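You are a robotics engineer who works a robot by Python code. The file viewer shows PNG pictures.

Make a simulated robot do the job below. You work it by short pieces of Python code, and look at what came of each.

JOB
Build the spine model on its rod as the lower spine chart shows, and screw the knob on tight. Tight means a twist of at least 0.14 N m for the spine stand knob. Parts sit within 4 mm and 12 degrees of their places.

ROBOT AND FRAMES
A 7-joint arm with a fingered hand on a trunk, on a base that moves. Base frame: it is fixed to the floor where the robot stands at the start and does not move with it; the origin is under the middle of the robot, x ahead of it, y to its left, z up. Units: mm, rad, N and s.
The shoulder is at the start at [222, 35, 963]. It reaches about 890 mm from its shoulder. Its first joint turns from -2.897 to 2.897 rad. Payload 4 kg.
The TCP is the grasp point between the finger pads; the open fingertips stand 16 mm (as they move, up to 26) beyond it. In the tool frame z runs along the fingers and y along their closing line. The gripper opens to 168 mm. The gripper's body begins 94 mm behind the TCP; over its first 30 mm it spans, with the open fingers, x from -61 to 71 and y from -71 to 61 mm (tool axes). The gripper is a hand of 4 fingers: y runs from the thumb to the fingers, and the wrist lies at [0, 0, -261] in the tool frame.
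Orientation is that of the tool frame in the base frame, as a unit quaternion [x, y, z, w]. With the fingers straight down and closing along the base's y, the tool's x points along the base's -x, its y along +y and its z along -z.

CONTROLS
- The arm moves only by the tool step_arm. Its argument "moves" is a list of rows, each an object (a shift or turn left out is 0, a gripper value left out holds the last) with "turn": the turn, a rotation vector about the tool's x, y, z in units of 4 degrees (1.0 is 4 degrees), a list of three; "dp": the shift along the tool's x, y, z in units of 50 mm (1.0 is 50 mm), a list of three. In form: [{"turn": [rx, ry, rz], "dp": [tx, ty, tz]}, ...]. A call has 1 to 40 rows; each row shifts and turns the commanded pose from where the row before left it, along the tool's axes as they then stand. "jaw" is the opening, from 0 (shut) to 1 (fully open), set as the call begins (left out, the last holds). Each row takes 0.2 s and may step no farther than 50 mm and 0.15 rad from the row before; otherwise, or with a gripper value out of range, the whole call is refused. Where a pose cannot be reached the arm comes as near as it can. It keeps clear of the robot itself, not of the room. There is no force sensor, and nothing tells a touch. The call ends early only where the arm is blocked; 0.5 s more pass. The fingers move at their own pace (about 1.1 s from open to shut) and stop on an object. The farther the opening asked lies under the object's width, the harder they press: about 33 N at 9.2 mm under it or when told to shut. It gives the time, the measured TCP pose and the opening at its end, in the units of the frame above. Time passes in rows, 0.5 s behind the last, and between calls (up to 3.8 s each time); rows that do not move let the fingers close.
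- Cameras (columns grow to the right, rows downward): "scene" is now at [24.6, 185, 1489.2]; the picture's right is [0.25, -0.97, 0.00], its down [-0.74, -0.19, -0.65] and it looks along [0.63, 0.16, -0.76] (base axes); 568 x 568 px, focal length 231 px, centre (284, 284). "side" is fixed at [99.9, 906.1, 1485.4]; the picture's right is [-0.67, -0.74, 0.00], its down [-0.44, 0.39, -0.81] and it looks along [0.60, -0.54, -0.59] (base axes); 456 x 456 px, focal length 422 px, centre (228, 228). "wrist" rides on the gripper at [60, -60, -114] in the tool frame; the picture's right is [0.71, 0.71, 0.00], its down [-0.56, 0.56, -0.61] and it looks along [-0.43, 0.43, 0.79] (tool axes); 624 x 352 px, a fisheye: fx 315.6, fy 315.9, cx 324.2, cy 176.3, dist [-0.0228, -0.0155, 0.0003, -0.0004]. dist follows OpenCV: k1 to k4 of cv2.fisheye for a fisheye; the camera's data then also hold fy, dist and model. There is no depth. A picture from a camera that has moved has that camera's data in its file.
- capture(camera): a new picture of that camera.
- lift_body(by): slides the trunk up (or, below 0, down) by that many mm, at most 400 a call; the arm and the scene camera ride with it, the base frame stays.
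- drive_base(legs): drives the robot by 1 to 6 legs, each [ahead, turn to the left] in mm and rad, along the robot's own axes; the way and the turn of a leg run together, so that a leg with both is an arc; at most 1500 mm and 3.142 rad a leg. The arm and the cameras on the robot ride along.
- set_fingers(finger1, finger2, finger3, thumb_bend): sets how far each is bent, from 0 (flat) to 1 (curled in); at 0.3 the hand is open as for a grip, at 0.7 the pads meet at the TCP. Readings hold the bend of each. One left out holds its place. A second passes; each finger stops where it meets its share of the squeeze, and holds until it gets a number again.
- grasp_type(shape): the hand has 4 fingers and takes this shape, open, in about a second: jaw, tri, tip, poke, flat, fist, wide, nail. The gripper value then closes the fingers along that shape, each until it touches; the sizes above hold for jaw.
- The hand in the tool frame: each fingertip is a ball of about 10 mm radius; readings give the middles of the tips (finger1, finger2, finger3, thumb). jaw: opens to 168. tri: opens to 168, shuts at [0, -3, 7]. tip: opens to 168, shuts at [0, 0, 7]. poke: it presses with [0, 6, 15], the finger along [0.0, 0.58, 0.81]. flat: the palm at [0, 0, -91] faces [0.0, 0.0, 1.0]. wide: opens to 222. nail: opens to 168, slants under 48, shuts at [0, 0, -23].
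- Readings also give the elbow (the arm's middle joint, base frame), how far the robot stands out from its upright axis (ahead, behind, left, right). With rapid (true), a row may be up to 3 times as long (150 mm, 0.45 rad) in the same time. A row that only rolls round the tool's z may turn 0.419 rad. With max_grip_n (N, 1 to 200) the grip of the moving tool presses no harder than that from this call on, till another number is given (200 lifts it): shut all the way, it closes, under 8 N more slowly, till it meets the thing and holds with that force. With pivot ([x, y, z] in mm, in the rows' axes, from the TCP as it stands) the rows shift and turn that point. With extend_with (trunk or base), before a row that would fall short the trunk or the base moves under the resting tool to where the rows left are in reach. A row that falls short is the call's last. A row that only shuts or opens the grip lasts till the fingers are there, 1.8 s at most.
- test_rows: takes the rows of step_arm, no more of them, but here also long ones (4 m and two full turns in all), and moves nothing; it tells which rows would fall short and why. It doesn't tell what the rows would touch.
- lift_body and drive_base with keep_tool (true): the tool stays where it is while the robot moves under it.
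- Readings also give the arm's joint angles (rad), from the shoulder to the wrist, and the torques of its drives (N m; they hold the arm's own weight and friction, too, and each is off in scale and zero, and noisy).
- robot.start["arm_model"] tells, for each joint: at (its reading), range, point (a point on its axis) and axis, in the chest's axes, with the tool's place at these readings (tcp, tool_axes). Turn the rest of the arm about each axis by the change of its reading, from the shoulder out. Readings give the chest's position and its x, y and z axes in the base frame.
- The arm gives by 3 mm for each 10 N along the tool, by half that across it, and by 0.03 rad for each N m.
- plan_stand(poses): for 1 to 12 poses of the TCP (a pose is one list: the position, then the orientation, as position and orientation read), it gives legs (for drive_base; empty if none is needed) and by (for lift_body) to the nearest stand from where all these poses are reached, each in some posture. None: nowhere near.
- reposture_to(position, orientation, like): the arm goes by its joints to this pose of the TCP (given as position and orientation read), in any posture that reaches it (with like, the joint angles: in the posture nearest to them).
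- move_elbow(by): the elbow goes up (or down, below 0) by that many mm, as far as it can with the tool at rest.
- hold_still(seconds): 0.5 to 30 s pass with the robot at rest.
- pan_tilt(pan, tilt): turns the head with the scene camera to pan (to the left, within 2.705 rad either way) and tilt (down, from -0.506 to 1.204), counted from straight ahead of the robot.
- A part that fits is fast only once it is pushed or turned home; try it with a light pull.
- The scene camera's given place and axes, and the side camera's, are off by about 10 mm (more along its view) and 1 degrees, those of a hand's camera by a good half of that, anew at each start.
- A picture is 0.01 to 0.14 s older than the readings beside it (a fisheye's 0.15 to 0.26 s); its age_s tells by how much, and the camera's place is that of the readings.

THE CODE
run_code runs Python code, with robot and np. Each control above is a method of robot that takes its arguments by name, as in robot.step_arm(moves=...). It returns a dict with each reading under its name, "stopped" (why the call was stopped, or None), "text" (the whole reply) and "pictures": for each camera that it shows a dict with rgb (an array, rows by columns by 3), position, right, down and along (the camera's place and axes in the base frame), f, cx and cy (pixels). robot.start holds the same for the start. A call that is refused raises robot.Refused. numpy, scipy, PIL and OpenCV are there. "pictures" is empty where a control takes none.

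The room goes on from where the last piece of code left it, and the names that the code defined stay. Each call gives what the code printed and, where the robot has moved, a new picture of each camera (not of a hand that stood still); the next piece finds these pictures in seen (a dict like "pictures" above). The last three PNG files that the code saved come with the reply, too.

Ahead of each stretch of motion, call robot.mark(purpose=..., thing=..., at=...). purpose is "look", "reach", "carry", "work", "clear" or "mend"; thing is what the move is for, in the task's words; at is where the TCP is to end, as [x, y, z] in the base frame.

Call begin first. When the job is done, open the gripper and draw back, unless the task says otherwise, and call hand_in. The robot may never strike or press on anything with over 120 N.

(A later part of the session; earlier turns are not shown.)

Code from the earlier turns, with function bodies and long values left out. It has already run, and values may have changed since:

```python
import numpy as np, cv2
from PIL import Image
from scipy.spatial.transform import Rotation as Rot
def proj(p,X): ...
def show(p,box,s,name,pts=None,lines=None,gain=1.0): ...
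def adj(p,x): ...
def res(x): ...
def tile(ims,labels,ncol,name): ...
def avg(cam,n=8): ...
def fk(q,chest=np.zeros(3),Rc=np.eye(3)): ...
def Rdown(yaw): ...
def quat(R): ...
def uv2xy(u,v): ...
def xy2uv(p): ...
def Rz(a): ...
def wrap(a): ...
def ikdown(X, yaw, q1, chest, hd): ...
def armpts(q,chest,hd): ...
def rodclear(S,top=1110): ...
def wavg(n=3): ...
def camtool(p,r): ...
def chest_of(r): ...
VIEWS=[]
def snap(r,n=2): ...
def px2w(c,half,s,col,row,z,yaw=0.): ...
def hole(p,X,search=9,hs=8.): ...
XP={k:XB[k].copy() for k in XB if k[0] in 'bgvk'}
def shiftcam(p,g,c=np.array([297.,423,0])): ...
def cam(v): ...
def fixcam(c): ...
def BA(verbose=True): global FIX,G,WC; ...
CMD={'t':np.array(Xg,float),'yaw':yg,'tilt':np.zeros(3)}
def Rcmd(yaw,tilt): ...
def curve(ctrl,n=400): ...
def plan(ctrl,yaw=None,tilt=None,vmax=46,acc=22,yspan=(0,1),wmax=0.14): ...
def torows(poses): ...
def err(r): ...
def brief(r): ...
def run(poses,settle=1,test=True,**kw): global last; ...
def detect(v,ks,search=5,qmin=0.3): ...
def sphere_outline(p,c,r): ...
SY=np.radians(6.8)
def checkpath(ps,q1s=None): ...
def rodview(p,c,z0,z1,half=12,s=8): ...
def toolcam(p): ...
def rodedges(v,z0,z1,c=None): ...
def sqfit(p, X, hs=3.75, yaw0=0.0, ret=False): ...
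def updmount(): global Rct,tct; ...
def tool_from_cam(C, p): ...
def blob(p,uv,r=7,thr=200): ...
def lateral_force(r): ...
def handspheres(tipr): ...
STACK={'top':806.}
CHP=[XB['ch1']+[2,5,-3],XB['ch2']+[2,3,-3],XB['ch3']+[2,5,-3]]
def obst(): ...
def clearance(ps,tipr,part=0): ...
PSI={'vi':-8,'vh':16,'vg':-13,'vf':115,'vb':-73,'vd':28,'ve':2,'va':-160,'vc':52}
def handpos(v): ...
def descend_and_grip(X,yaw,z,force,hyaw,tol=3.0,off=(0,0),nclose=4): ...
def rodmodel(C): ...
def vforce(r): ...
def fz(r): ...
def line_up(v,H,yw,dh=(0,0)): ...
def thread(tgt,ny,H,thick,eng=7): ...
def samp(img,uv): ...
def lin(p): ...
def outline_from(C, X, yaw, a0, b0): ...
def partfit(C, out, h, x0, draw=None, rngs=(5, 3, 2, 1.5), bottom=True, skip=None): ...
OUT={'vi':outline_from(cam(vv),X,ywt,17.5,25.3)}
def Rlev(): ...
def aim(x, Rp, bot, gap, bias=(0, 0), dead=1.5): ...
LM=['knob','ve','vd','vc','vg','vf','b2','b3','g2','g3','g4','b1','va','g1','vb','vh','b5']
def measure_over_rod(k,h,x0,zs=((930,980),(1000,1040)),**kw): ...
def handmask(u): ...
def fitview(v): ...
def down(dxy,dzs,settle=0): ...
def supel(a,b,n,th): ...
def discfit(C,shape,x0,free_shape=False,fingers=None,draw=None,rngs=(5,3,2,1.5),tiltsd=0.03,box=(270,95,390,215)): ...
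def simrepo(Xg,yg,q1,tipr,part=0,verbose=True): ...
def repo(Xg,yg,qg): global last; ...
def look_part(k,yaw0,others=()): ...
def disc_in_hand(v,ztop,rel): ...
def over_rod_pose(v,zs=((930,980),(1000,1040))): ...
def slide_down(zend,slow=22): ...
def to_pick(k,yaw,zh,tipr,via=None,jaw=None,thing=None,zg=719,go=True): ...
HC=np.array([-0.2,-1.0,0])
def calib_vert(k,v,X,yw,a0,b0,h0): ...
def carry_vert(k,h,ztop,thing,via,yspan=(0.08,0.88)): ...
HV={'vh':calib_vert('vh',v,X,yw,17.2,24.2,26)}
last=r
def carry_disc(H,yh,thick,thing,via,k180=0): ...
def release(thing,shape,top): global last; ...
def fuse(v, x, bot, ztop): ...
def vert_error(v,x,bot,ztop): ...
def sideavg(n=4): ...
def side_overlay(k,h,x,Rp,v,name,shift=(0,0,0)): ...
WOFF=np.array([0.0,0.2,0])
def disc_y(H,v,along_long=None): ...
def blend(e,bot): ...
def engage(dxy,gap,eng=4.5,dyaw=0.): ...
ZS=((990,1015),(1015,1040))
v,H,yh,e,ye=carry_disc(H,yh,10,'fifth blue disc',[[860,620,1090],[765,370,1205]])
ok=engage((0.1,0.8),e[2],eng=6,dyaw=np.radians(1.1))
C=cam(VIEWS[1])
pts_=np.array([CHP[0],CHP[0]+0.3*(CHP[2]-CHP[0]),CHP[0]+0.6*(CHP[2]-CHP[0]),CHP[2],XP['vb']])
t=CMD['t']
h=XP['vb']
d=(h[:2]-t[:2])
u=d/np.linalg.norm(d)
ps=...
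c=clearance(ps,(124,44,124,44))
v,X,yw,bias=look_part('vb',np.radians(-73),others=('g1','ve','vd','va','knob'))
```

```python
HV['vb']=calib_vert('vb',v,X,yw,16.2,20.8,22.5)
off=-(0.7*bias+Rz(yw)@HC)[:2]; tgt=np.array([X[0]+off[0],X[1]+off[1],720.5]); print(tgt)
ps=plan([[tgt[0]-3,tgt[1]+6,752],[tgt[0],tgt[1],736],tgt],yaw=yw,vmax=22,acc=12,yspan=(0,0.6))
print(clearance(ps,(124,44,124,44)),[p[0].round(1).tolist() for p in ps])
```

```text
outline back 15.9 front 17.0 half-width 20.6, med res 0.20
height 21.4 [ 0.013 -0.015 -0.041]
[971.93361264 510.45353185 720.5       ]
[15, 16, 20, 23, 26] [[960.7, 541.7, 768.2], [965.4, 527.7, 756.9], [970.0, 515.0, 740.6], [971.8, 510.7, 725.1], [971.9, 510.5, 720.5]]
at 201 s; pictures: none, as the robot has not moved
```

```python
HV['vb']=23.2
r=run(ps,settle=0)
v2=snap(r); Xh,uv,q,sz=hole(cam(v2),X,search=9); e=err(r)[0]
print('before closing: part',(Xh-X)[:2].round(1),round(q,2),round(sz,1),e)
if q<0.3 or np.hypot(*(Xh-X)[:2])>3 or abs(e[2])>2.8: raise RuntimeError('not as expected; not closing')
r=run([],settle=4,test=False,jaw=0,max_grip_n=12); v3=snap(r)
ZT_=XP['vb'][2]-CMD['t'][2]+1.6
TC=toolcam(v3['p']); X0=hole(TC,np.array([0,0,ZT_]))[0]
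x,Rp,bot=partfit(TC,OUT['vb'],HV['vb'],[*X0,0,0.02,0],draw='a.png'); t=CMD['t']
ny=SY-x[5]; hov=XP['tip']+[0,0,6]-Rz(ny)@bot
ps=plan([[t[0],t[1]+1,748],[t[0]-14,t[1]+42,790],[945,565,900],[905,545,1110],[775,380,1205],[hov[0],hov[1],1195],hov],yaw=ny,yspan=(0.2,0.88),acc=18)
c=clearance(ps[:-4],(110,30,110,30),part=1); print(len(ps),c)
if min(c)<12: raise RuntimeError('too close')
robot.mark(purpose='carry',thing='vertebra L1',at=[752,298,1040])
run(ps,settle=2)
v,x,Rp,bot,bias,e=measure_over_rod('vb',HV['vb'],x,zs=((990,1015),(1015,1045)),draw='a.png')
bf=fuse(v,x,bot,ZT_); e=vert_error(v,x,bot,ZT_); c=blend(e,bf)
```

```text
t 202.3 stop None pos [970.8, 509.8, 719.9] err [-1.1 -0.7 -0.6] [ 0.0023  0.0033 -0.002 ] w 70.2 
  q [0.438, -0.6, 1.189, 1.203, -0.003, 0.752, -0.089] chest z 1100.1 rodclear 81 
  tips [[124.6, 0.2, -11.9], [0.4, 43.8, 7.8], [-123.0, 0.1, -13.3], [-0.5, -45.0, 6.0]] tq [-0.13, -0.29, -17.66, -4.92, 0.07, -0.11, 0.02]
before closing: part [-1.1  0.2] 0.65 7.2 [-1.1 -0.7 -0.6]
t 204.8 stop None pos [970.4, 509.8, 720.3] err [-1.5 -0.7 -0.2] [ 0.0028  0.0005 -0.002 ] w 40.1 
  q [0.44, -0.602, 1.185, 1.206, -0.002, 0.75, -0.089] chest z 1100.1 rodclear 81 
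  tips [[106.3, -0.4, 1.6], [-0.6, 26.4, 5.6], [-105.8, -0.3, 0.5], [-0.2, -28.7, 5.8]] tq [-0.64, 0.12, -17.61, -5.17, -0.01, -0.08, -0.01]
top [ 2.54 -0.67  0.56] bottom [  2.42  -0.47 -22.64] rot deg [0.5 0.3 1. ] med res 0.22 n 167 bottom res -0.01
19 [18, 17, 20, 27, 37, 47, 57, 68, 88, 117, 147, 142, 124, 105, 86]
t 209.2 stop None pos [749.4, 295.0, 1133.7] err [ 0.1 -3.2 -2.2] [-0.0003  0.006  -0.0067] w 40.2 
  q [1.066, -0.948, -0.096, 1.698, -0.01, 1.545, -1.656] chest z 1102.7 rodclear 164 
  tips [[97.1, -0.3, 5.0], [-0.6, 26.4, 5.6], [-97.2, 0.7, 5.0], [-0.2, -28.7, 5.8]] tq [-0.55, -0.19, -7.87, -6.54, 0.08, -0.14, -0.05]
REJ knob [5.6 6.5] -0.1 9.8 | 
view fit [-0.      0.0008  0.0002  0.6109  0.0033  0.0034] cost 0.7 n 8
top [ 4.53  0.03 -0.79] bottom [  3.15   0.75 -23.94] rot deg [1.8 3.4 1.6] med res 0.21 n 156 bottom res 0.06
hand-cmd [-1.7 -1.9 -1.4] mouth-tip [-1.21 -0.65  3.28] part rot [1.9 3.6 0.2]
depth: y 0.39 vs fingers -2.45, z -0.8 vs grasp 2.2 -> scale -0.0309
depth: y 0.39 vs fingers -2.45, z -0.8 vs grasp 2.2 -> scale -0.0309
fused mouth-tip [-3.03 -3.03  7.66]
open-loop [-2.17 -1.58] view [-3.03 -3.03] -> [-2.52 -2.16]
at 209 s; pictures: scene, wrist, side, a.png
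```

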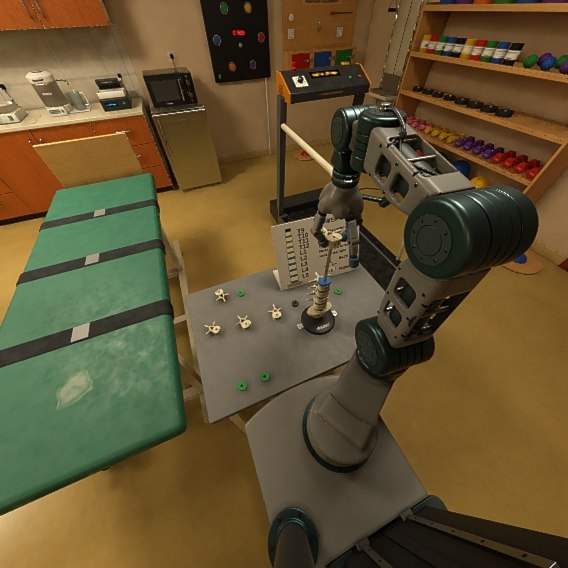

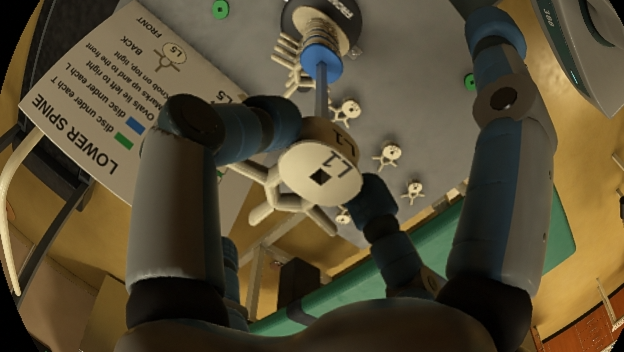

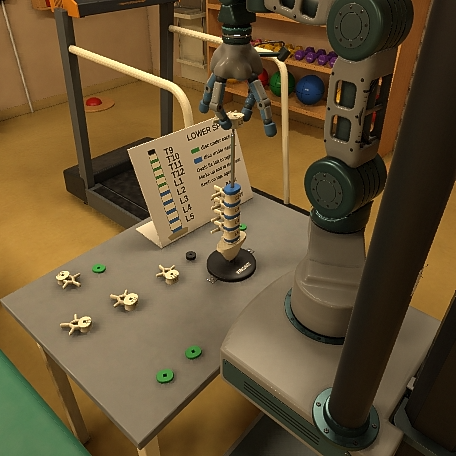

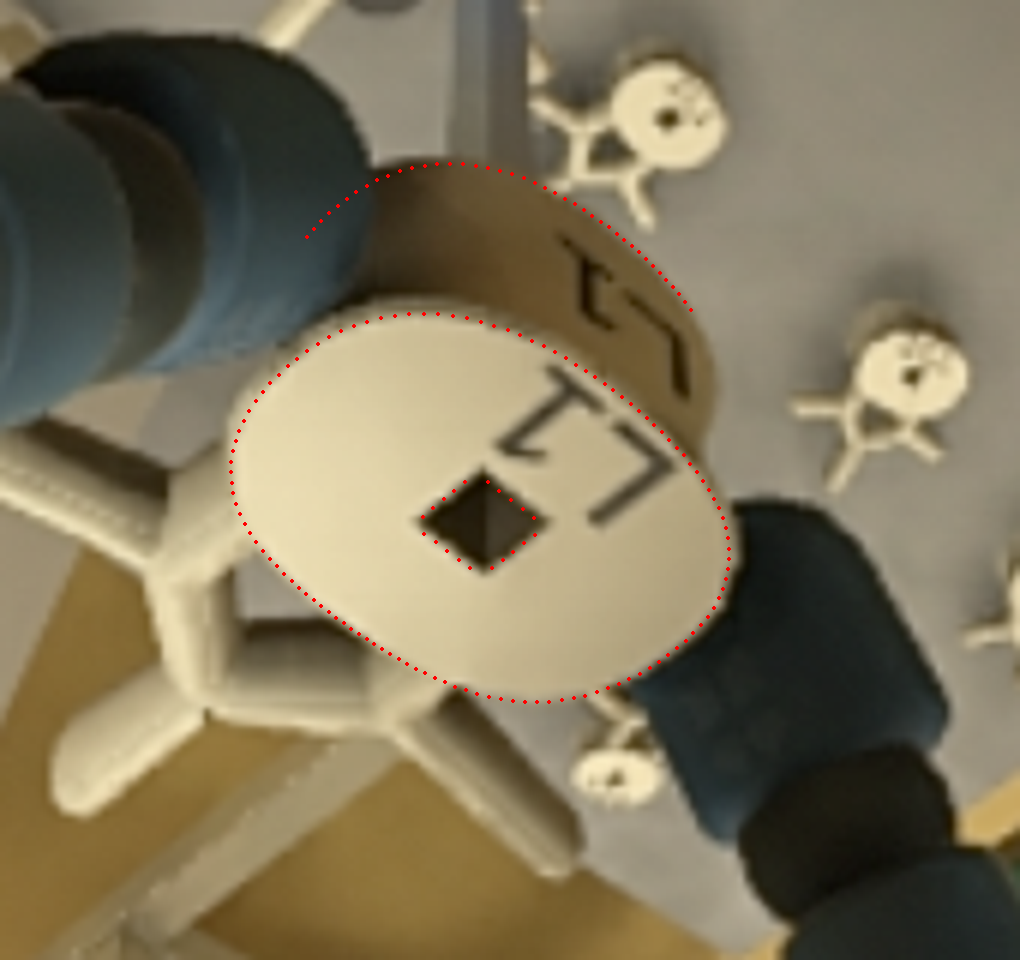

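```python
C=cam(v)
for m in LM: print(m,proj(C,XP[m])[0].round(1),handmask(proj(C,XP[m])[0]))
detect(v,['ve','vd','vc','g4'],search=4,qmin=0.4)
```

```text
knob [303.6  85. ] False
ve [351.5 109.1] True
vd [392.2 152.1] True
vc [415.4 187.4] True
g2 [490.5 109.7] True
g3 [472.2  81.9] True
g4 [219.9   9.1] False
va [343.5 219.2] True
g1 [326.2 189.3] True
ve [ 1.1 -0.3] 0.62 6.7 | vd [ 0.9 -0.5] 0.58 6.8 | vc [ 1.2 -0.2] 0.49 7.1 | g4 [ 0.8 -0.6] 0.62 7.3 |
at 209 s; pictures: none, as the robot has not moved
```

```python
fitview(v)
Rw,tw=handpos(v); print('hand-cmd',(tw-CMD['t']).round(1),'mouth-tip raw',(Rw@bot+tw-XP['tip']).round(2))
bf=fuse(v,x,bot,ZT_); e=vert_error(v,x,bot,ZT_); c=blend(e,bf); blend(Rw@bot+tw-XP['tip'],bot)
side_overlay('vb',HV['vb'],x,Rp,v,'b.png')
for hh in (22,23.2,24.5):
    partfit(toolcam(v['p']),OUT['vb'],hh,x)
# outline from the view just before closing
v2['obs']={}; 
Xc=hole(cam(v2),X,search=9)[0]; print(Xc)
O2=outline_from(cam(v2),Xc,yw,16.2,20.8)
for hh in (22,23.2,24.5):
    partfit(toolcam(v['p']),O2,hh,x,draw='a.png' if hh==23.2 else None)
```

```text
view fit [ 0.0003  0.0031  0.0005  0.1035 -0.1141  0.0703] cost 1.8 n 16
hand-cmd [-1.7 -2.1 -1.6] mouth-tip raw [-1.18 -0.81  3.12]
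depth: y 0.39 vs fingers -2.45, z -0.8 vs grasp 2.2 -> scale -0.0309
depth: y 0.39 vs fingers -2.45, z -0.8 vs grasp 2.2 -> scale -0.0309
fused mouth-tip [-2.99 -3.2   7.5 ]
open-loop [-2.17 -1.58] view [-2.99 -3.2 ] -> [-2.5  -2.23]
open-loop [-0.35  0.61] view [-1.18 -0.81] -> [-0.68  0.05]
top [ 3.91 -0.56  0.36] bottom [  2.25  -0.18 -21.58] rot deg [1.  4.3 0.3] med res 0.21 n 159 bottom res 0.01
top [ 4.54  0.03 -0.8 ] bottom [  3.18   0.73 -23.95] rot deg [1.8 3.3 1.5] med res 0.2 n 157 bottom res 0.06
top [ 5.17  0.59 -1.94] bottom [  4.09   1.69 -26.39] rot deg [2.6 2.5 2.7] med res 0.21 n 161 bottom res 0.05
[969.47771189 509.37570774 721.07907016]
outline back 15.6 front 16.2 half-width 20.1, med res 0.10
top [ 2.   -2.21  3.45] bottom [  0.54  -1.86 -18.5 ] rot deg [0.9 3.8 0.5] med res 0.2 n 162 bottom res -0.02
top [ 2.57 -1.69  2.41] bottom [  1.42  -1.02 -20.75] rot deg [1.7 2.8 1.7] med res 0.18 n 161 bottom res 0.05
top [ 3.15 -1.19  1.36] bottom [  2.31  -0.18 -23.1 ] rot deg [2.4 1.9 2.9] med res 0.21 n 160 bottom res 0.1
at 209 s; pictures: b.png, a.png
```

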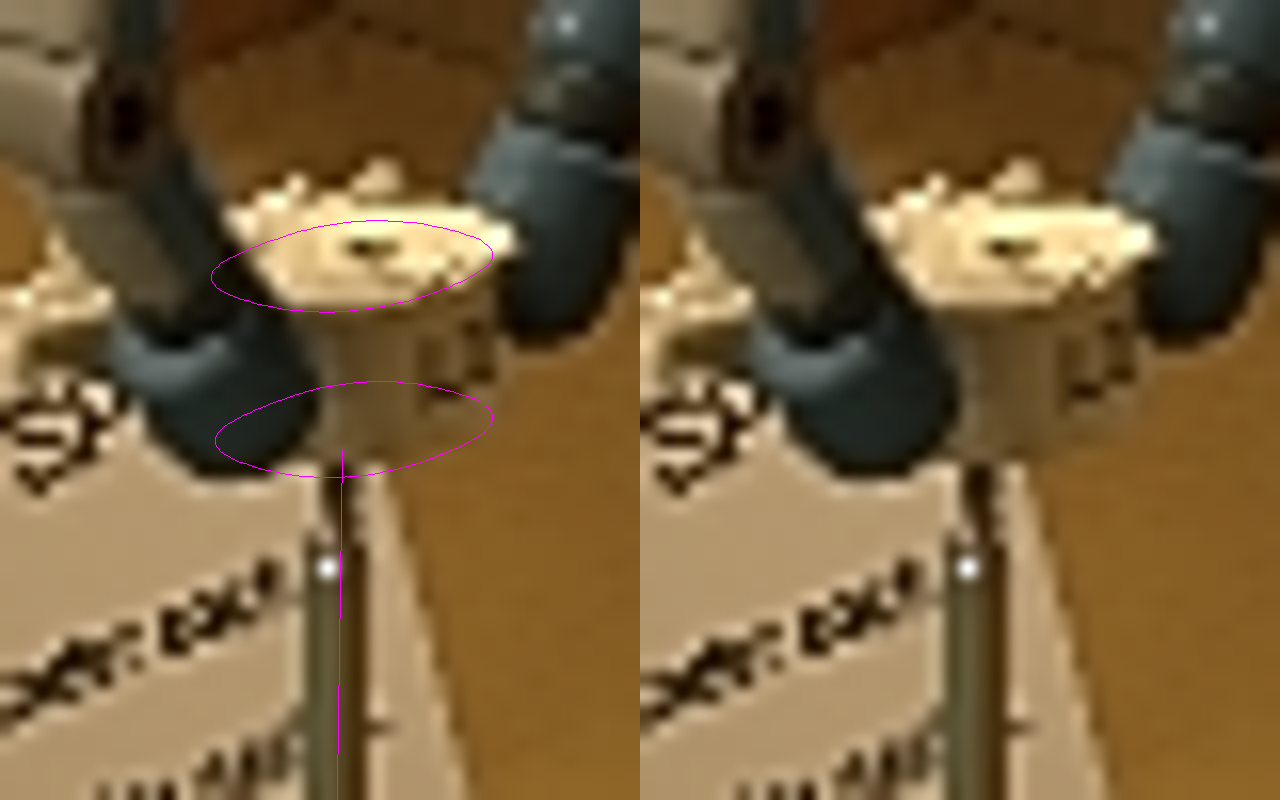

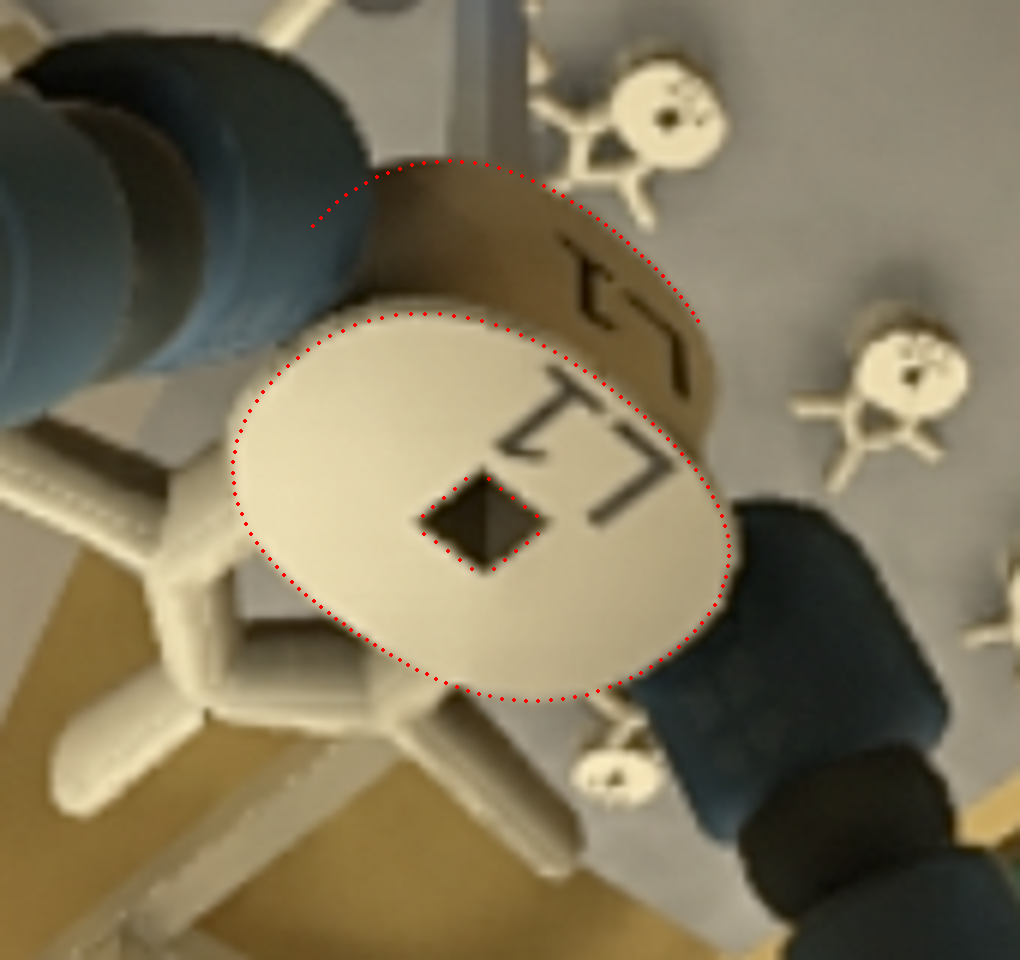

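```python
OUT['vb']=O2
x,Rp,bot=partfit(toolcam(v['p']),O2,23.2,x)
bf=fuse(v,x,bot,ZT_); e=vert_error(v,x,bot,ZT_); c=blend(e,bf)
side_overlay('vb',23.2,x,Rp,v,'b.png',shift=Rw@(bf-bot))
print(np.degrees(Rot.from_matrix(Rz(SY).T@Rw@Rp).as_rotvec()).round(1))
```

```text
top [ 2.57 -1.69  2.41] bottom [  1.42  -1.02 -20.75] rot deg [1.7 2.8 1.7] med res 0.18 n 161 bottom res 0.05
depth: y -1.36 vs fingers -2.45, z 2.4 vs grasp 2.2 -> scale -0.0074
depth: y -1.36 vs fingers -2.45, z 2.4 vs grasp 2.2 -> scale -0.0074
fused mouth-tip [-3.14 -3.45  7.34]
open-loop [-2.32 -1.84] view [-3.14 -3.45] -> [-2.65 -2.48]
[1.8 3.1 0.4]
at 209 s; pictures: b.png
```

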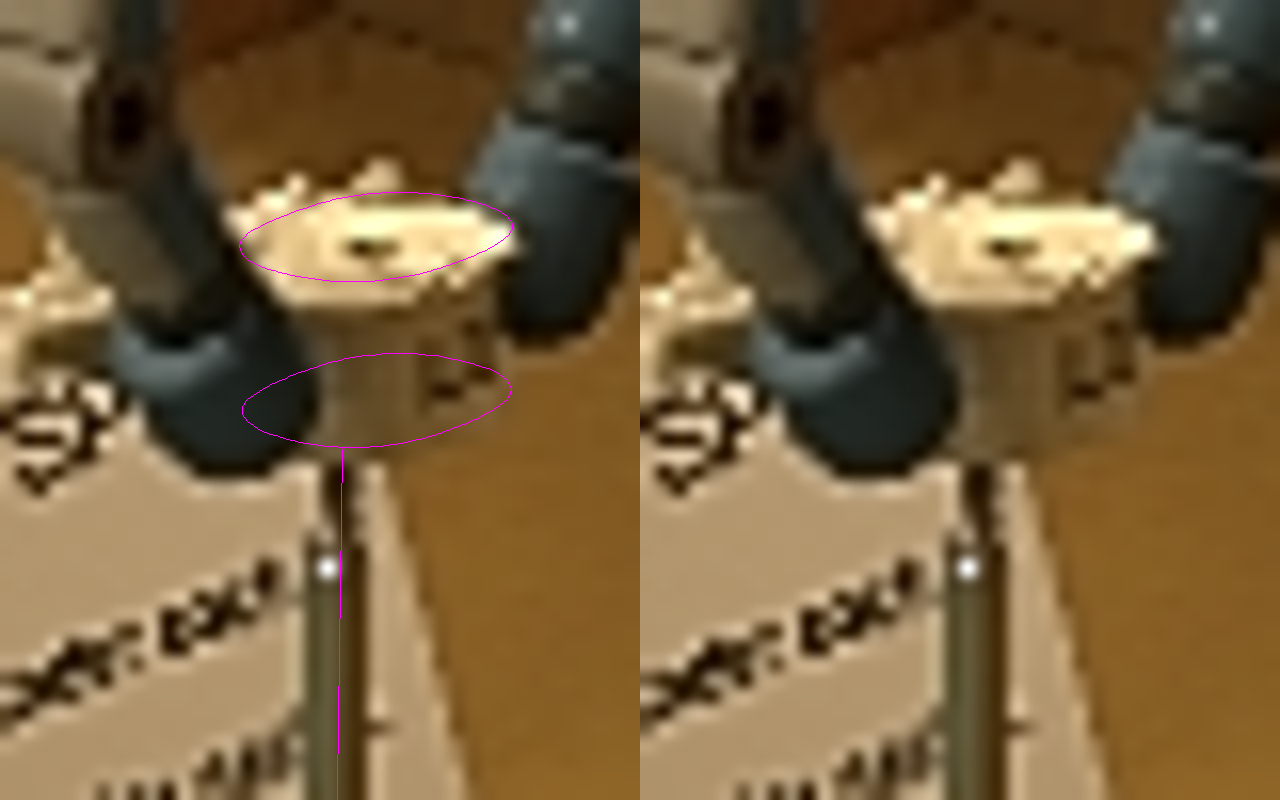

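```python
ok=engage(-c,6.8,4.5,np.radians(-0.4)); print(ok)
if ok: r=slide_down(1040,27)
```

```text
t 210.6 stop None pos [751.7, 299.3, 1124.0] err [-0.3 -1.3 -0.6] [-0.0022  0.0039  0.0003] w 40.2 
  q [1.059, -0.963, -0.091, 1.73, 0.023, 1.506, -1.669] chest z 1102.7 rodclear 154 
  tips [[97.1, -0.3, 5.0], [-0.6, 26.4, 5.6], [-97.2, 0.7, 5.0], [-0.2, -28.7, 5.8]] tq [-0.35, 0.07, -7.89, -6.39, -0.07, -0.16, 0.02]
side [-0.2 -0.2] up -0.7
True
t 212.6 stop None pos [751.7, 299.6, 1096.4] err [-0.3 -1.  -2.8] [-0.0003  0.006   0.0003] w 40.1 
  q [1.073, -0.976, -0.086, 1.815, 0.007, 1.417, -1.653] chest z 1102.7 rodclear 128 
  tips [[97.1, -0.3, 5.0], [-0.6, 26.4, 5.6], [-97.2, 0.7, 5.0], [-0.2, -28.7, 5.8]] tq [-0.45, 0.01, -8.02, -6.62, -0.04, -0.32, 0.0]
side [-0.8 -0.1] up -0.9
t 214.2 stop None pos [751.2, 301.3, 1039.4] err [-0.8  0.7 -0.6] [-0.0002  0.004   0.0022] w 40.2 
  q [1.091, -1.0, -0.047, 1.979, 0.003, 1.213, -1.644] chest z 1102.7 rodclear 69 
  tips [[97.1, -0.3, 5.0], [-0.6, 26.4, 5.6], [-97.2, 0.7, 5.0], [-0.2, -28.7, 5.8]] tq [-0.65, 0.01, -7.99, -6.66, -0.01, -0.57, 0.0]
side [-1.7 -0. ] up 0.3
at 214 s; pictures: scene, wrist, side
```

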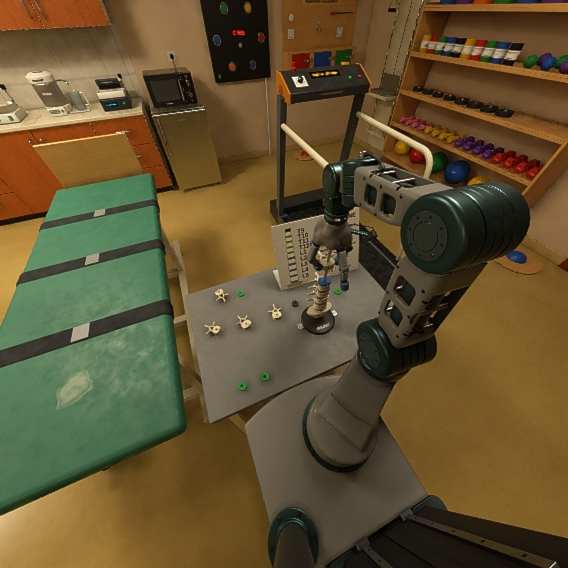

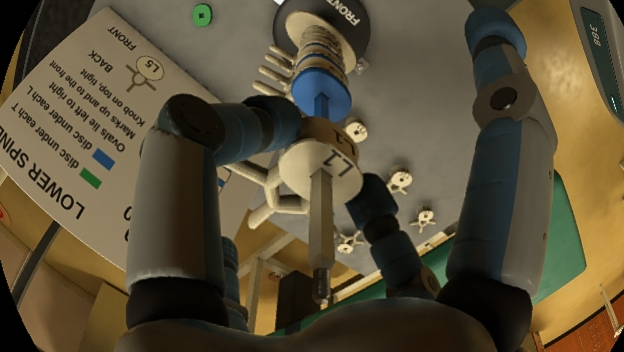

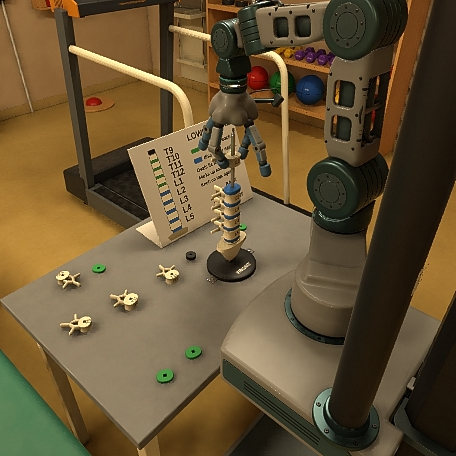

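```python
for i,vv in enumerate(VIEWS):
    rr=vv['r']; tp=np.array(rr['fingertips'])
    print(i,round(rr['time'],1),np.round(rr['position'],1),'w',round(rr['grip_width'],1),'span x %.1f y %.1f'%(tp[0,0]-tp[2,0],tp[1,1]-tp[3,1]),'z',tp[:,2].round(1))
print(last['text'])
```

```text
0 0.0 [ 539.2   26.  1103.4] w 168.2 span x 186.4 y 185.9 z [6.5 6.7 6.9 6.7]
Traceback (most recent call last):
  File "code91", line 4, in <module>
    print(i,round(rr['time'],1),np.round(rr['position'],1),'w',round(rr['grip_width'],1),'span x %.1f y %.1f'%(tp[0,0]-tp[2,0],tp[1,1]-tp[3,1]),'z',tp[:,2].round(1))
                  ~~^^^^^^^^
KeyError: 'time'
at 214 s; pictures: none, as the robot has not moved
```

```python
for i,vv in enumerate(VIEWS):
    rr=vv['r']
    if 'fingertips' not in rr: continue
    tp=np.array(rr['fingertips'])
    print(i,round(rr.get('time',-1),1),np.round(rr['position'],1),'w',round(rr.get('grip_width',-1),1),'span x %.1f y %.1f'%(tp[0,0]-tp[2,0],tp[1,1]-tp[3,1]),'z',tp[:,2].round(1))
print(last['text'])
```

```text
0 0.0 [ 539.2   26.  1103.4] w 168.2 span x 186.4 y 185.9 z [6.5 6.7 6.9 6.7]
1 -1 [ 827.1  512.3 1162.5] w -1 span x 186.4 y 185.9 z [6.5 6.7 6.9 6.7]
2 13.4 [844.  444.6 900.1] w 168.2 span x 186.4 y 185.9 z [6.5 6.7 6.9 6.7]
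3 15.7 [873.4 310.7 767.6] w 59.8 span x 78.1 y 78.1 z [6.2 7.1 6.5 6.5]
4 22.4 [872.6 308.  723.5] w 10.4 span x 47.2 y 16.9 z [7.2 7.7 2.6 6.1]
5 24.5 [887.3 353.7 725.8] w 10.1 span x 45.9 y 16.9 z [7.2 7.7 4.1 6.1]
6 29.2 [876.6 312.9 739.8] w 61.1 span x 79.6 y 80.9 z [6.6 6.1 7.2 6.6]
7 30.3 [880.1 311.9 719.6] w 61.1 span x 79.6 y 80.9 z [6.6 6.1 7.2 6.6]
8 31.8 [880.4 315.3 717.7] w 34.6 span x 55.0 y 54.6 z [7.  5.8 6.  6.6]
9 35.4 [ 765.2  385.1 1171.6] w 32.4 span x 52.9 y 53.2 z [6.9 6.4 6.4 7.6]
10 37.5 [ 750.2  297.2 1182.9] w 32.8 span x 52.9 y 53.2 z [6.9 6.4 6.4 7.6]
11 40.1 [ 750.9  299.8 1118.7] w 32.9 span x 52.9 y 53.2 z [6.9 6.4 6.4 7.6]
12 42.0 [ 749.7  299.4 1100.2] w 32.9 span x 52.9 y 54.2 z [6.9 6.4 6.4 7.1]
13 43.8 [ 750.8  300.5 1035. ] w 32.5 span x 52.9 y 53.6 z [6.9 6.4 6.4 7.6]
14 44.7 [ 750.8  300.4 1035.3] w 166.1 span x 227.5 y 176.5 z [-4.4  8.5 -4.   7.7]
15 49.4 [638.9 115.9 772.5] w 76.0 span x 249.5 y 94.4 z [-12.7   5.9 -12.8   5.7]
16 50.7 [636.3 117.6 719.3] w 76.0 span x 249.5 y 94.4 z [-12.7   5.9 -12.8   5.7]
17 53.5 [636.2 117.7 719.4] w 47.3 span x 208.2 y 64.6 z [2.9 6.9 1.  5.8]
18 57.4 [ 751.2  295.9 1191.5] w 47.1 span x 194.8 y 64.6 z [5.3 6.9 4.7 5.8]
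19 59.6 [ 745.9  296.  1125.4] w 48.4 span x 194.8 y 65.3 z [5.3 5.4 4.7 5.8]
20 60.5 [ 749.1  297.5 1133.5] w 47.9 span x 194.8 y 65.3 z [5.3 5.4 4.7 5.8]
21 62.5 [ 749.4  297.8 1131.2] w 47.9 span x 194.8 y 65.3 z [5.3 5.4 4.7 5.8]
22 64.1 [ 751.4  297.8 1121.3] w 47.9 span x 194.8 y 65.3 z [5.3 5.4 4.7 5.8]
23 67.7 [ 751.2  297.8 1040. ] w 47.7 span x 194.8 y 65.3 z [5.3 5.4 4.7 5.8]
24 75.3 [699.8   0.  742.4] w 62.1 span x 81.8 y 81.2 z [7.  7.2 6.3 6.3]
25 76.2 [699.1  -1.  718.9] w 62.1 span x 81.8 y 81.2 z [7.  7.2 6.3 6.3]
26 78.0 [698.9  -1.1 719. ] w 35.5 span x 54.1 y 54.0 z [7.2 6.7 5.8 6.3]
27 82.9 [ 751.7  297.8 1130.9] w 35.0 span x 53.1 y 53.6 z [5.8 6.7 5.8 5.9]
28 84.7 [ 753.1  296.8 1118.3] w 35.0 span x 54.1 y 53.6 z [6.4 6.7 5.8 5.9]
29 94.5 [835.8  50.8 772.2] w 119.1 span x 228.6 y 92.8 z [-13.6   7.4   2.1   7.1]
30 96.1 [838.8  52.9 717.9] w 119.1 span x 231.2 y 92.8 z [-13.6   7.4  -0.5   7.1]
31 98.2 [839.2  53.  717.7] w 45.5 span x 214.3 y 62.1 z [0.2 6.7 0.4 5.2]
32 102.3 [ 752.9  297.7 1135.4] w 45.0 span x 193.8 y 62.1 z [4.9 6.7 5.1 5.2]
33 103.8 [ 752.9  298.1 1124.2] w 45.0 span x 193.8 y 62.1 z [4.9 6.7 5.1 5.2]
34 107.2 [ 753.6  298.  1040. ] w 45.9 span x 193.8 y 62.3 z [4.9 5.9 5.1 5.2]
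35 112.1 [628.1 318.8 739.9] w 61.6 span x 79.6 y 80.0 z [6.1 7.1 6.8 6.7]
36 113.2 [629.  318.7 717.5] w 61.9 span x 79.6 y 79.1 z [6.1 7.1 6.8 7.6]
37 114.5 [630.1 320.1 717.6] w 36.8 span x 56.6 y 57.6 z [7.2 7.1 7.3 7.5]
38 118.3 [ 751.9  299.5 1128.1] w 37.2 span x 54.3 y 53.8 z [6.1 5.5 5.9 6. ]
39 119.6 [ 753.8  298.2 1119.8] w 37.2 span x 54.3 y 53.8 z [6.1 5.5 5.9 6. ]
40 127.8 [669.4 536.5 772.1] w 73.0 span x 247.8 y 91.5 z [-13.4   6.  -12.5   6. ]
41 129.1 [672.9 536.7 722. ] w 73.0 span x 247.8 y 91.5 z [-13.4   6.  -12.5   6. ]
42 131.9 [672.6 536.7 722.1] w 47.2 span x 205.1 y 61.2 z [3.2 6.  3.5 5.3]
43 136.0 [ 753.6  296.5 1137.1] w 47.1 span x 195.6 y 60.2 z [6.1 6.  5.5 5.5]
44 145.7 [608.7 412.2 740.8] w 61.4 span x 80.2 y 81.7 z [7.4 6.7 6.9 7.3]
45 146.7 [607.  414.9 717.1] w 61.4 span x 80.9 y 80.2 z [7.2 7.2 6.9 7.3]
46 148.3 [607.1 415.3 716.8] w 37.2 span x 54.7 y 54.5 z [5.8 5.3 6.6 5.6]
47 152.6 [ 751.3  296.6 1130.6] w 37.0 span x 53.3 y 54.5 z [5.5 5.3 6.6 5.6]
48 154.4 [ 753.2  298.2 1117.7] w 37.0 span x 53.3 y 54.5 z [5.5 5.3 6.6 5.6]
49 164.8 [698.7 654.3 769.3] w 69.0 span x 247.8 y 90.0 z [-13.6   7.4 -13.2   7.1]
50 166.1 [695.7 655.  719.3] w 69.0 span x 247.8 y 90.0 z [-13.6   7.4 -13.2   7.1]
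51 168.3 [695.5 654.9 719.5] w 40.7 span x 213.3 y 58.5 z [-0.1  5.7  0.1  6.3]
52 172.9 [ 753.5  295.  1131.6] w 40.6 span x 194.4 y 58.5 z [4.5 5.7 5.1 6.3]
53 183.3 [947.2 749.9 739. ] w 60.9 span x 80.5 y 79.9 z [6.8 6.6 6.6 7.3]
54 184.2 [948.6 751.2 717.2] w 61.1 span x 80.1 y 79.9 z [6.9 6.6 6.6 7.3]
55 185.6 [948.8 751.2 717.5] w 37.1 span x 56.6 y 56.0 z [7.  6.9 7.2 7. ]
56 190.5 [ 752.1  297.2 1129.9] w 36.9 span x 54.2 y 53.8 z [5.2 6.1 5.6 6. ]
57 201.0 [961.2 545.5 770.3] w 70.2 span x 247.6 y 88.8 z [-11.9   7.8 -13.3   6. ]
58 202.3 [970.8 509.8 719.9] w 70.2 span x 247.6 y 88.8 z [-11.9   7.8 -13.3   6. ]
59 204.8 [970.4 509.8 720.3] w 40.1 span x 212.1 y 55.1 z [1.6 5.6 0.5 5.8]
60 209.2 [ 749.4  295.  1133.7] w 40.2 span x 194.3 y 55.1 z [5.  5.6 5.  5.8]
time: 214.2
position: [751.2, 301.3, 1039.4]
orientation: [-0.048, 0.999, 0.0, -0.002]
grip_width: 40.2
shape: tip
bend: [0.27, 0.62, 0.27, 0.6]
fingertips: [[97.1, -0.3, 5.0], [-0.6, 26.4, 5.6], [-97.2, 0.7, 5.0], [-0.2, -28.7, 5.8]]
joint angles: [1.091, -1.0, -0.047, 1.979, 0.003, 1.213, -1.644]
joint torques: [-0.65, 0.01, -7.99, -6.66, -0.01, -0.57, 0.0]
elbow: [474.9, 293.6, 1368.1]
joints allow a turn about the tool's z of: [5.061, -1.396]
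trunk travel left (down, up): [-587.0, 3.0]
robot x, y, heading: [297.1, 422.9, 0.118]
stands out: [548.0, 258.0, 267.0, 267.0]
chest position: [295.1, 422.9, 1102.7]
chest axes: [[0.993, 0.1184, 0.0001], [-0.1184, 0.993, 0.0001], [-0.0001, -0.0001, 1.0]]
head pan, tilt: [-0.38, 0.899]
at 214 s; pictures: none, as the robot has not moved
```

```python
for i in (6,7,13,15,23,24,27,29,30,34,35,43,44,52,53):
    rr=VIEWS[i]['r']; print(i,np.round(rr['position']),np.round(rr['joint angles'],2))
ch,hd=chest_of(last); STACK['top']=977.
for yg in (2,-88):
  for q1 in (0.6,0.8,1.0,1.2,1.4,1.6):
    q=ikdown([863,158,717],np.radians(yg),q1,ch,hd)
    print(yg,q1,None if q is None else (q.round(2),round(rodclear(armpts(q,ch,hd)))))
for yg in (2,-88):
    try: to_pick('g4',np.radians(yg),742,(40,)*4,go=False)
    except Exception as ex: print(ex)
print(CHP)
```

```text
6 [877. 313. 740.] [-0.55  1.18  1.04  1.45  0.    0.65  0.12]
7 [880. 312. 720.] [-0.52  1.14  1.1   1.41  0.    0.63  0.06]
13 [ 751.  300. 1035.] [-0.62  1.47  0.18  1.72  0.    1.24 -0.07]
15 [639. 116. 772.] [-0.33  1.68  0.83  1.72  0.    0.59 -2.67]
23 [ 751.  298. 1040.] [-1.11  2.03  0.76  0.82 -0.98  1.66 -1.51]
24 [700.   0. 742.] [ 1.2  -0.26  0.87  1.79  0.    0.48 -1.45]
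27 [ 752.  298. 1131.] [ 0.95 -0.79 -0.14  1.74 -0.01  1.54 -2.51]
29 [836.  51. 772.] [ 1.19 -0.55  0.99  1.38 -0.    0.77 -2.38]
30 [839.  53. 718.] [ 1.19 -0.55  1.14  1.3  -0.    0.7  -2.37]
34 [ 754.  298. 1040.] [ 1.03 -0.91 -0.08  2.   -0.01  1.22 -1.69]
35 [628. 319. 740.] [ 1.39 -1.48  0.65  2.47  0.    0.02 -1.87]
43 [ 754.  296. 1137.] [ 1.35 -1.28  0.09  1.48 -0.09  1.58 -1.52]
44 [609. 412. 741.] [ 1.48 -1.95  0.69  2.33  0.    0.12 -1.71]
52 [ 754.  295. 1132.] [ 1.2  -1.12 -0.01  1.61 -0.01  1.54 -1.65]
53 [947. 750. 739.] [ 0.07 -0.58  1.38  0.73 -0.    1.03 -1.98]
2 0.6 (array([ 0.6 ,  0.01,  1.01,  1.63,  0.  ,  0.5 , -2.09]), 39)
2 0.8 (array([ 0.8 , -0.27,  1.02,  1.61,  0.  ,  0.52, -2.01]), 45)
2 1.0 (array([ 1.  , -0.54,  1.05,  1.53,  0.  ,  0.56, -1.94]), 49)
2 1.2 (array([ 1.2 , -0.8 ,  1.11,  1.41,  0.  ,  0.63, -1.88]), 52)
2 1.4 (array([ 1.4 , -1.04,  1.19,  1.22,  0.  ,  0.73, -1.84]), 57)
2 1.6 (array([ 1.6 , -1.27,  1.31,  0.96,  0.  ,  0.87, -1.81]), 60)
-88 0.6 (array([ 0.6 ,  0.01,  1.01,  1.63,  0.  ,  0.5 , -0.52]), 39)
-88 0.8 (array([ 0.8 , -0.27,  1.02,  1.61,  0.  ,  0.52, -0.44]), 45)
-88 1.0 (array([ 1.  , -0.54,  1.05,  1.53,  0.  ,  0.56, -0.37]), 49)
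-88 1.2 (array([ 1.2 , -0.8 ,  1.11,  1.41,  0.  ,  0.63, -0.31]), 52)
-88 1.4 (array([ 1.4 , -1.04,  1.19,  1.22,  0.  ,  0.73, -0.27]), 57)
-88 1.6 (array([ 1.6 , -1.27,  1.31,  0.96,  0.  ,  0.87, -0.24]), 60)
17 [20, 21, 21, 39, 58, 68, 78, 84, 87, 71, 60, 60, 62, 60, 44, 34, 31]
17 [20, 21, 21, 39, 59, 68, 75, 72, 73, 57, 38, 40, 29, 16, 12, 11, 11]
too close
[array([942.20442421, 400.43536381, 701.68544836]), array([962.21641162,   3.38542861, 701.69059874]), array([1049.85380946,  407.96379267,  979.7498394 ])]
at 214 s; pictures: none, as the robot has not moved
```

```python
release('vertebra L1','jaw',977.)
LM.remove('g4'); LONGVIEW=True
r=to_pick('g4',np.radians(2),742,(40,)*4,jaw=54/168,thing='first green disc',zg=717)
v,X,yw,bias=look_part('g4',np.radians(-43),others=('knob',))
```

```text
17 [20, 21, 21, 39, 58, 68, 78, 84, 87, 71, 60, 60, 62, 60, 44, 34, 31]
t 219.0 stop None pos [863.2, 155.4, 742.2] err [ 0.1 -2.3  0.2] [ 0.006   0.0001 -0.0009] w 52.9 
  q [1.145, -0.721, 1.019, 1.477, -0.005, 0.648, -1.908] chest z 1103.1 rodclear 60 
  tips [[36.5, 0.5, 6.8], [0.1, 36.1, 7.3], [-36.8, 0.1, 6.8], [0.0, -37.0, 7.2]] tq [-0.34, -0.39, -16.58, -4.46, 0.08, -0.22, 0.01]
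g4 [0.1 0.3] 0.81 7.5 | 
knob [2.1 3.5] 0.49 6.2 | 
g4 seen at [863.3 158.  705.4] yaw -42.9 [7.41 7.65] [-0.015 -0.01   0.036 -0.012] off map 0.3
view fit [ 0.0011  0.0002 -0.008   0.0882 -0.1615  0.3774] cost 5.9 n 10
hand-cmd [ 0.  -2.2 -0.3] part [863.1 157.6 705.4]
at 219 s; pictures: scene, wrist, side, a.png
```

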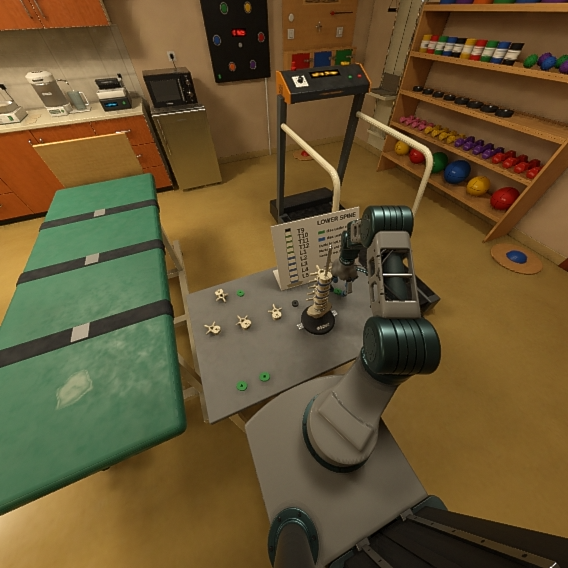

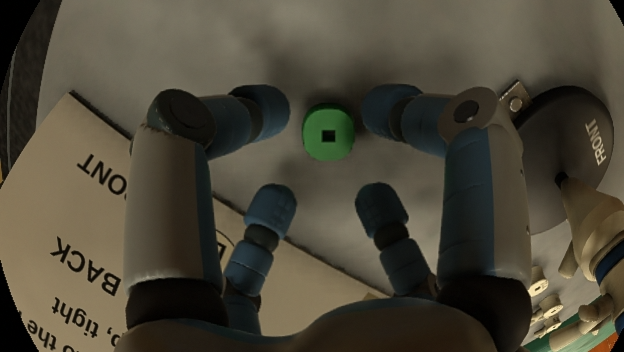

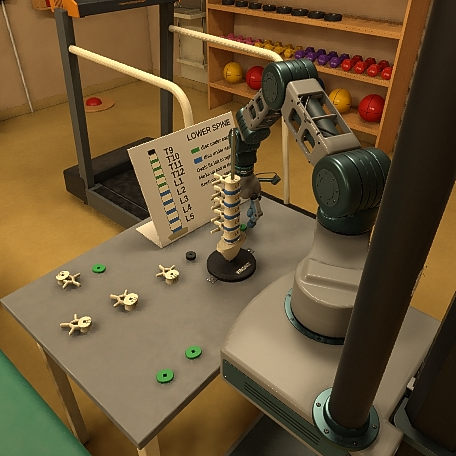

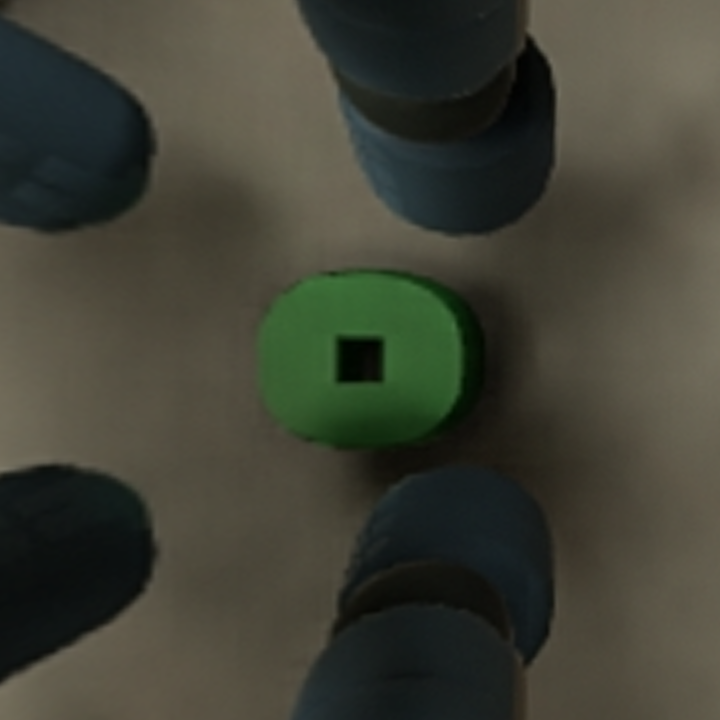

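```python
ZG=-10.3
v3=descend_and_grip(X,yw+np.pi/4,716.8,7,0,off=-(0.7*bias+Rz(yw+np.pi/4)@HC*0.5)[:2])
print('up',fz(last)); H0,yh0=disc_in_hand(v3,ZG,-np.pi/4)
robot.mark(purpose='carry',thing='first green disc',at=[752,298,1036])
t=CMD['t']; r=run([(t+[0,0,d],CMD['yaw'],CMD['tilt']) for d in (4,12,22)],settle=1)
v4=snap(r); H,yh=disc_in_hand(v4,ZG,-np.pi/4)
Image.fromarray(np.hstack([np.array(show(vv['p'],(270,110,390,240),5,None,gain=1.6)) for vv in (v3,v4)])).save('a.png')
```

```text
t 219.9 stop None pos [862.0, 158.7, 718.4] err [-1.2 -1.   1.6] [ 0.004   0.0001 -0.0028] w 52.8 
  q [1.133, -0.709, 1.082, 1.456, -0.003, 0.604, -1.916] chest z 1103.2 rodclear 53 
  tips [[36.5, 0.5, 6.8], [0.1, 36.1, 7.3], [-36.8, 0.1, 6.8], [0.2, -36.8, 6.3]] tq [-1.16, -0.35, -14.97, -3.86, -0.06, -0.37, -0.02]
before closing: part [ 0.6 -1. ] 0.84 7.4
t 221.3 stop None pos [862.3, 158.4, 718.6] err [-0.9 -1.3  1.8] [ 0.      0.     -0.0028] w 27.4 
  q [1.131, -0.71, 1.082, 1.456, 0.0, 0.604, -1.916] chest z 1103.1 rodclear 52 
  tips [[23.3, 0.5, 6.5], [0.4, 25.6, 7.7], [-25.0, -1.0, 6.9], [0.6, -22.2, 7.0]] tq [-1.04, 0.05, -14.9, -4.06, -0.21, -0.25, 0.01]
up 4.2
disc in hand [  0.06   0.18 -10.3 ] -44.9 [7.28 7.37] q 0.81 fingers mid [0.8 1.7]
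t 222.6 stop None pos [862.3, 160.1, 737.3] err [-0.9  0.4 -1.5] [ 0.002   0.     -0.0028] w 12.0 
  q [1.136, -0.719, 1.023, 1.489, -0.002, 0.632, -1.911] chest z 1103.1 rodclear 56 
  tips [[13.8, -0.6, 6.7], [0.2, 17.5, 7.2], [-16.1, 0.0, 6.8], [0.5, -15.1, 6.4]] tq [-0.91, 0.29, -16.02, -4.84, 0.0, -0.1, -0.02]
disc in hand [ 11.25  -2.05 -10.3 ] -67.0 [8.27 7.31] q 0.22 fingers mid [1.2 1.2]
at 223 s; pictures: scene, wrist, side, a.png
```

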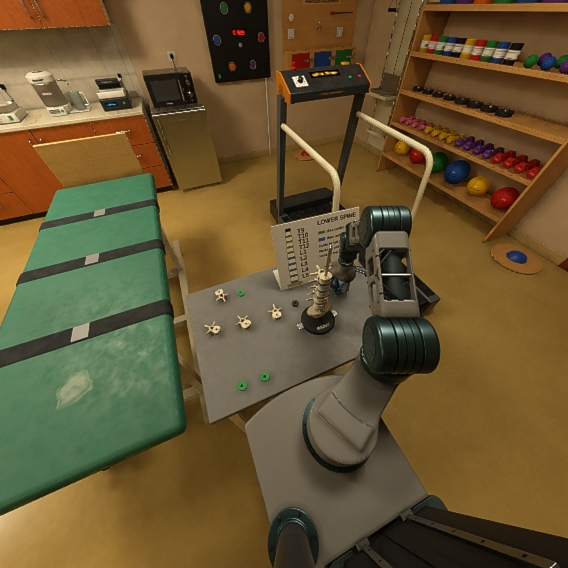

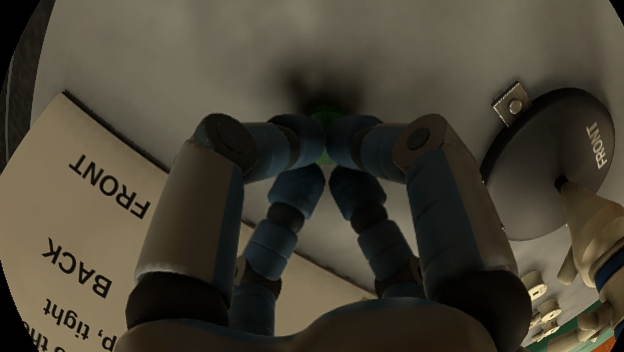

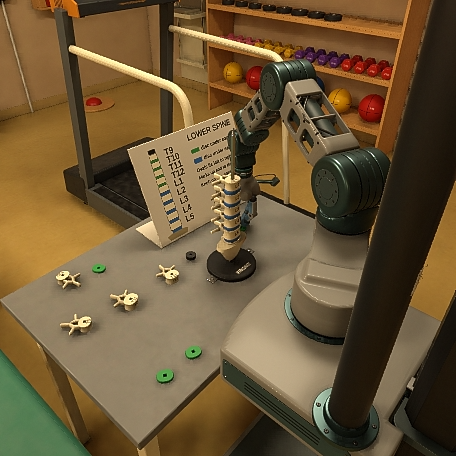

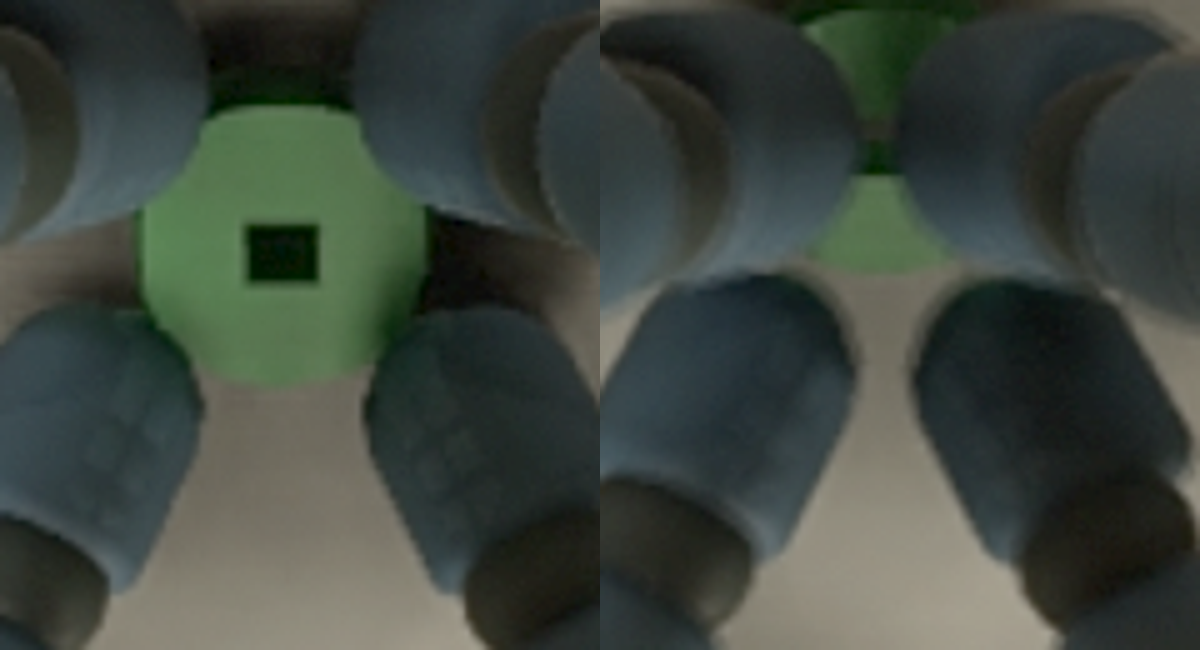

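```python
print(last['text'])
t=CMD['t']
for P in ([858,152,790],[855,148,800],[850,140,800],[860,150,810]):
  for yg in (55,60):
    ps=plan([P],yaw=np.radians(yg)); sv=dict(CMD); CMD.update(t=np.array(P,float),yaw=np.radians(yg))
    print(P,yg,clearance([(np.array(P,float),np.radians(yg),np.zeros(3))],(124,94,124,94)),clearance([(np.array([863,158,z],float),np.radians(yg),np.zeros(3)) for z in (760,730,700,690)],(126,35,126,35)))
    CMD.update(sv)
ps=plan([[858,152,795]],yaw=np.radians(58)); print(len(ps),clearance(ps,(20,)*4),robot.test_rows(moves=torows(ps))['text'])
```

```text
time: 222.6
position: [862.3, 160.1, 737.3]
orientation: [-0.021, 1.0, 0.001, 0.0]
grip_width: 12.0
shape: jaw
bend: [0.68, 0.67, 0.67, 0.67]
fingertips: [[13.8, -0.6, 6.7], [0.2, 17.5, 7.2], [-16.1, 0.0, 6.8], [0.5, -15.1, 6.4]]
joint angles: [1.136, -0.719, 1.023, 1.489, -0.002, 0.632, -1.911]
joint torques: [-0.91, 0.29, -16.02, -4.84, 0.0, -0.1, -0.02]
elbow: [673.8, 217.6, 1209.1]
joints allow a turn about the tool's z of: [5.061, -1.047]
trunk travel left (down, up): [-587.0, 3.0]
robot x, y, heading: [297.1, 422.9, 0.118]
stands out: [599.0, 258.0, 267.0, 408.0]
chest position: [294.6, 421.9, 1103.1]
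chest axes: [[0.993, 0.1184, 0.0], [-0.1184, 0.993, 0.0001], [0.0, -0.0001, 1.0]]
head pan, tilt: [-0.38, 0.899]
[858, 152, 790] 55 [30] [24, 14, 4, 0]
[858, 152, 790] 60 [31] [32, 21, 10, 7]
[855, 148, 800] 55 [34] [24, 14, 4, 0]
[855, 148, 800] 60 [37] [32, 21, 10, 7]
[850, 140, 800] 55 [40] [24, 14, 4, 0]
[850, 140, 800] 60 [42] [32, 21, 10, 7]
[860, 150, 810] 55 [37] [24, 14, 4, 0]
[860, 150, 810] 60 [36] [32, 21, 10, 7]
9 [42, 44, 49, 53, 59, 58, 59, 61, 63] every row is in reach
fingertips at the last pose, as now bent (base frame): [[852.0, 142.0, 787.0], [847.0, 159.0, 787.0], [864.0, 162.0, 787.0], [868.0, 145.0, 787.0]]
at 223 s; pictures: scene, wrist, side
```

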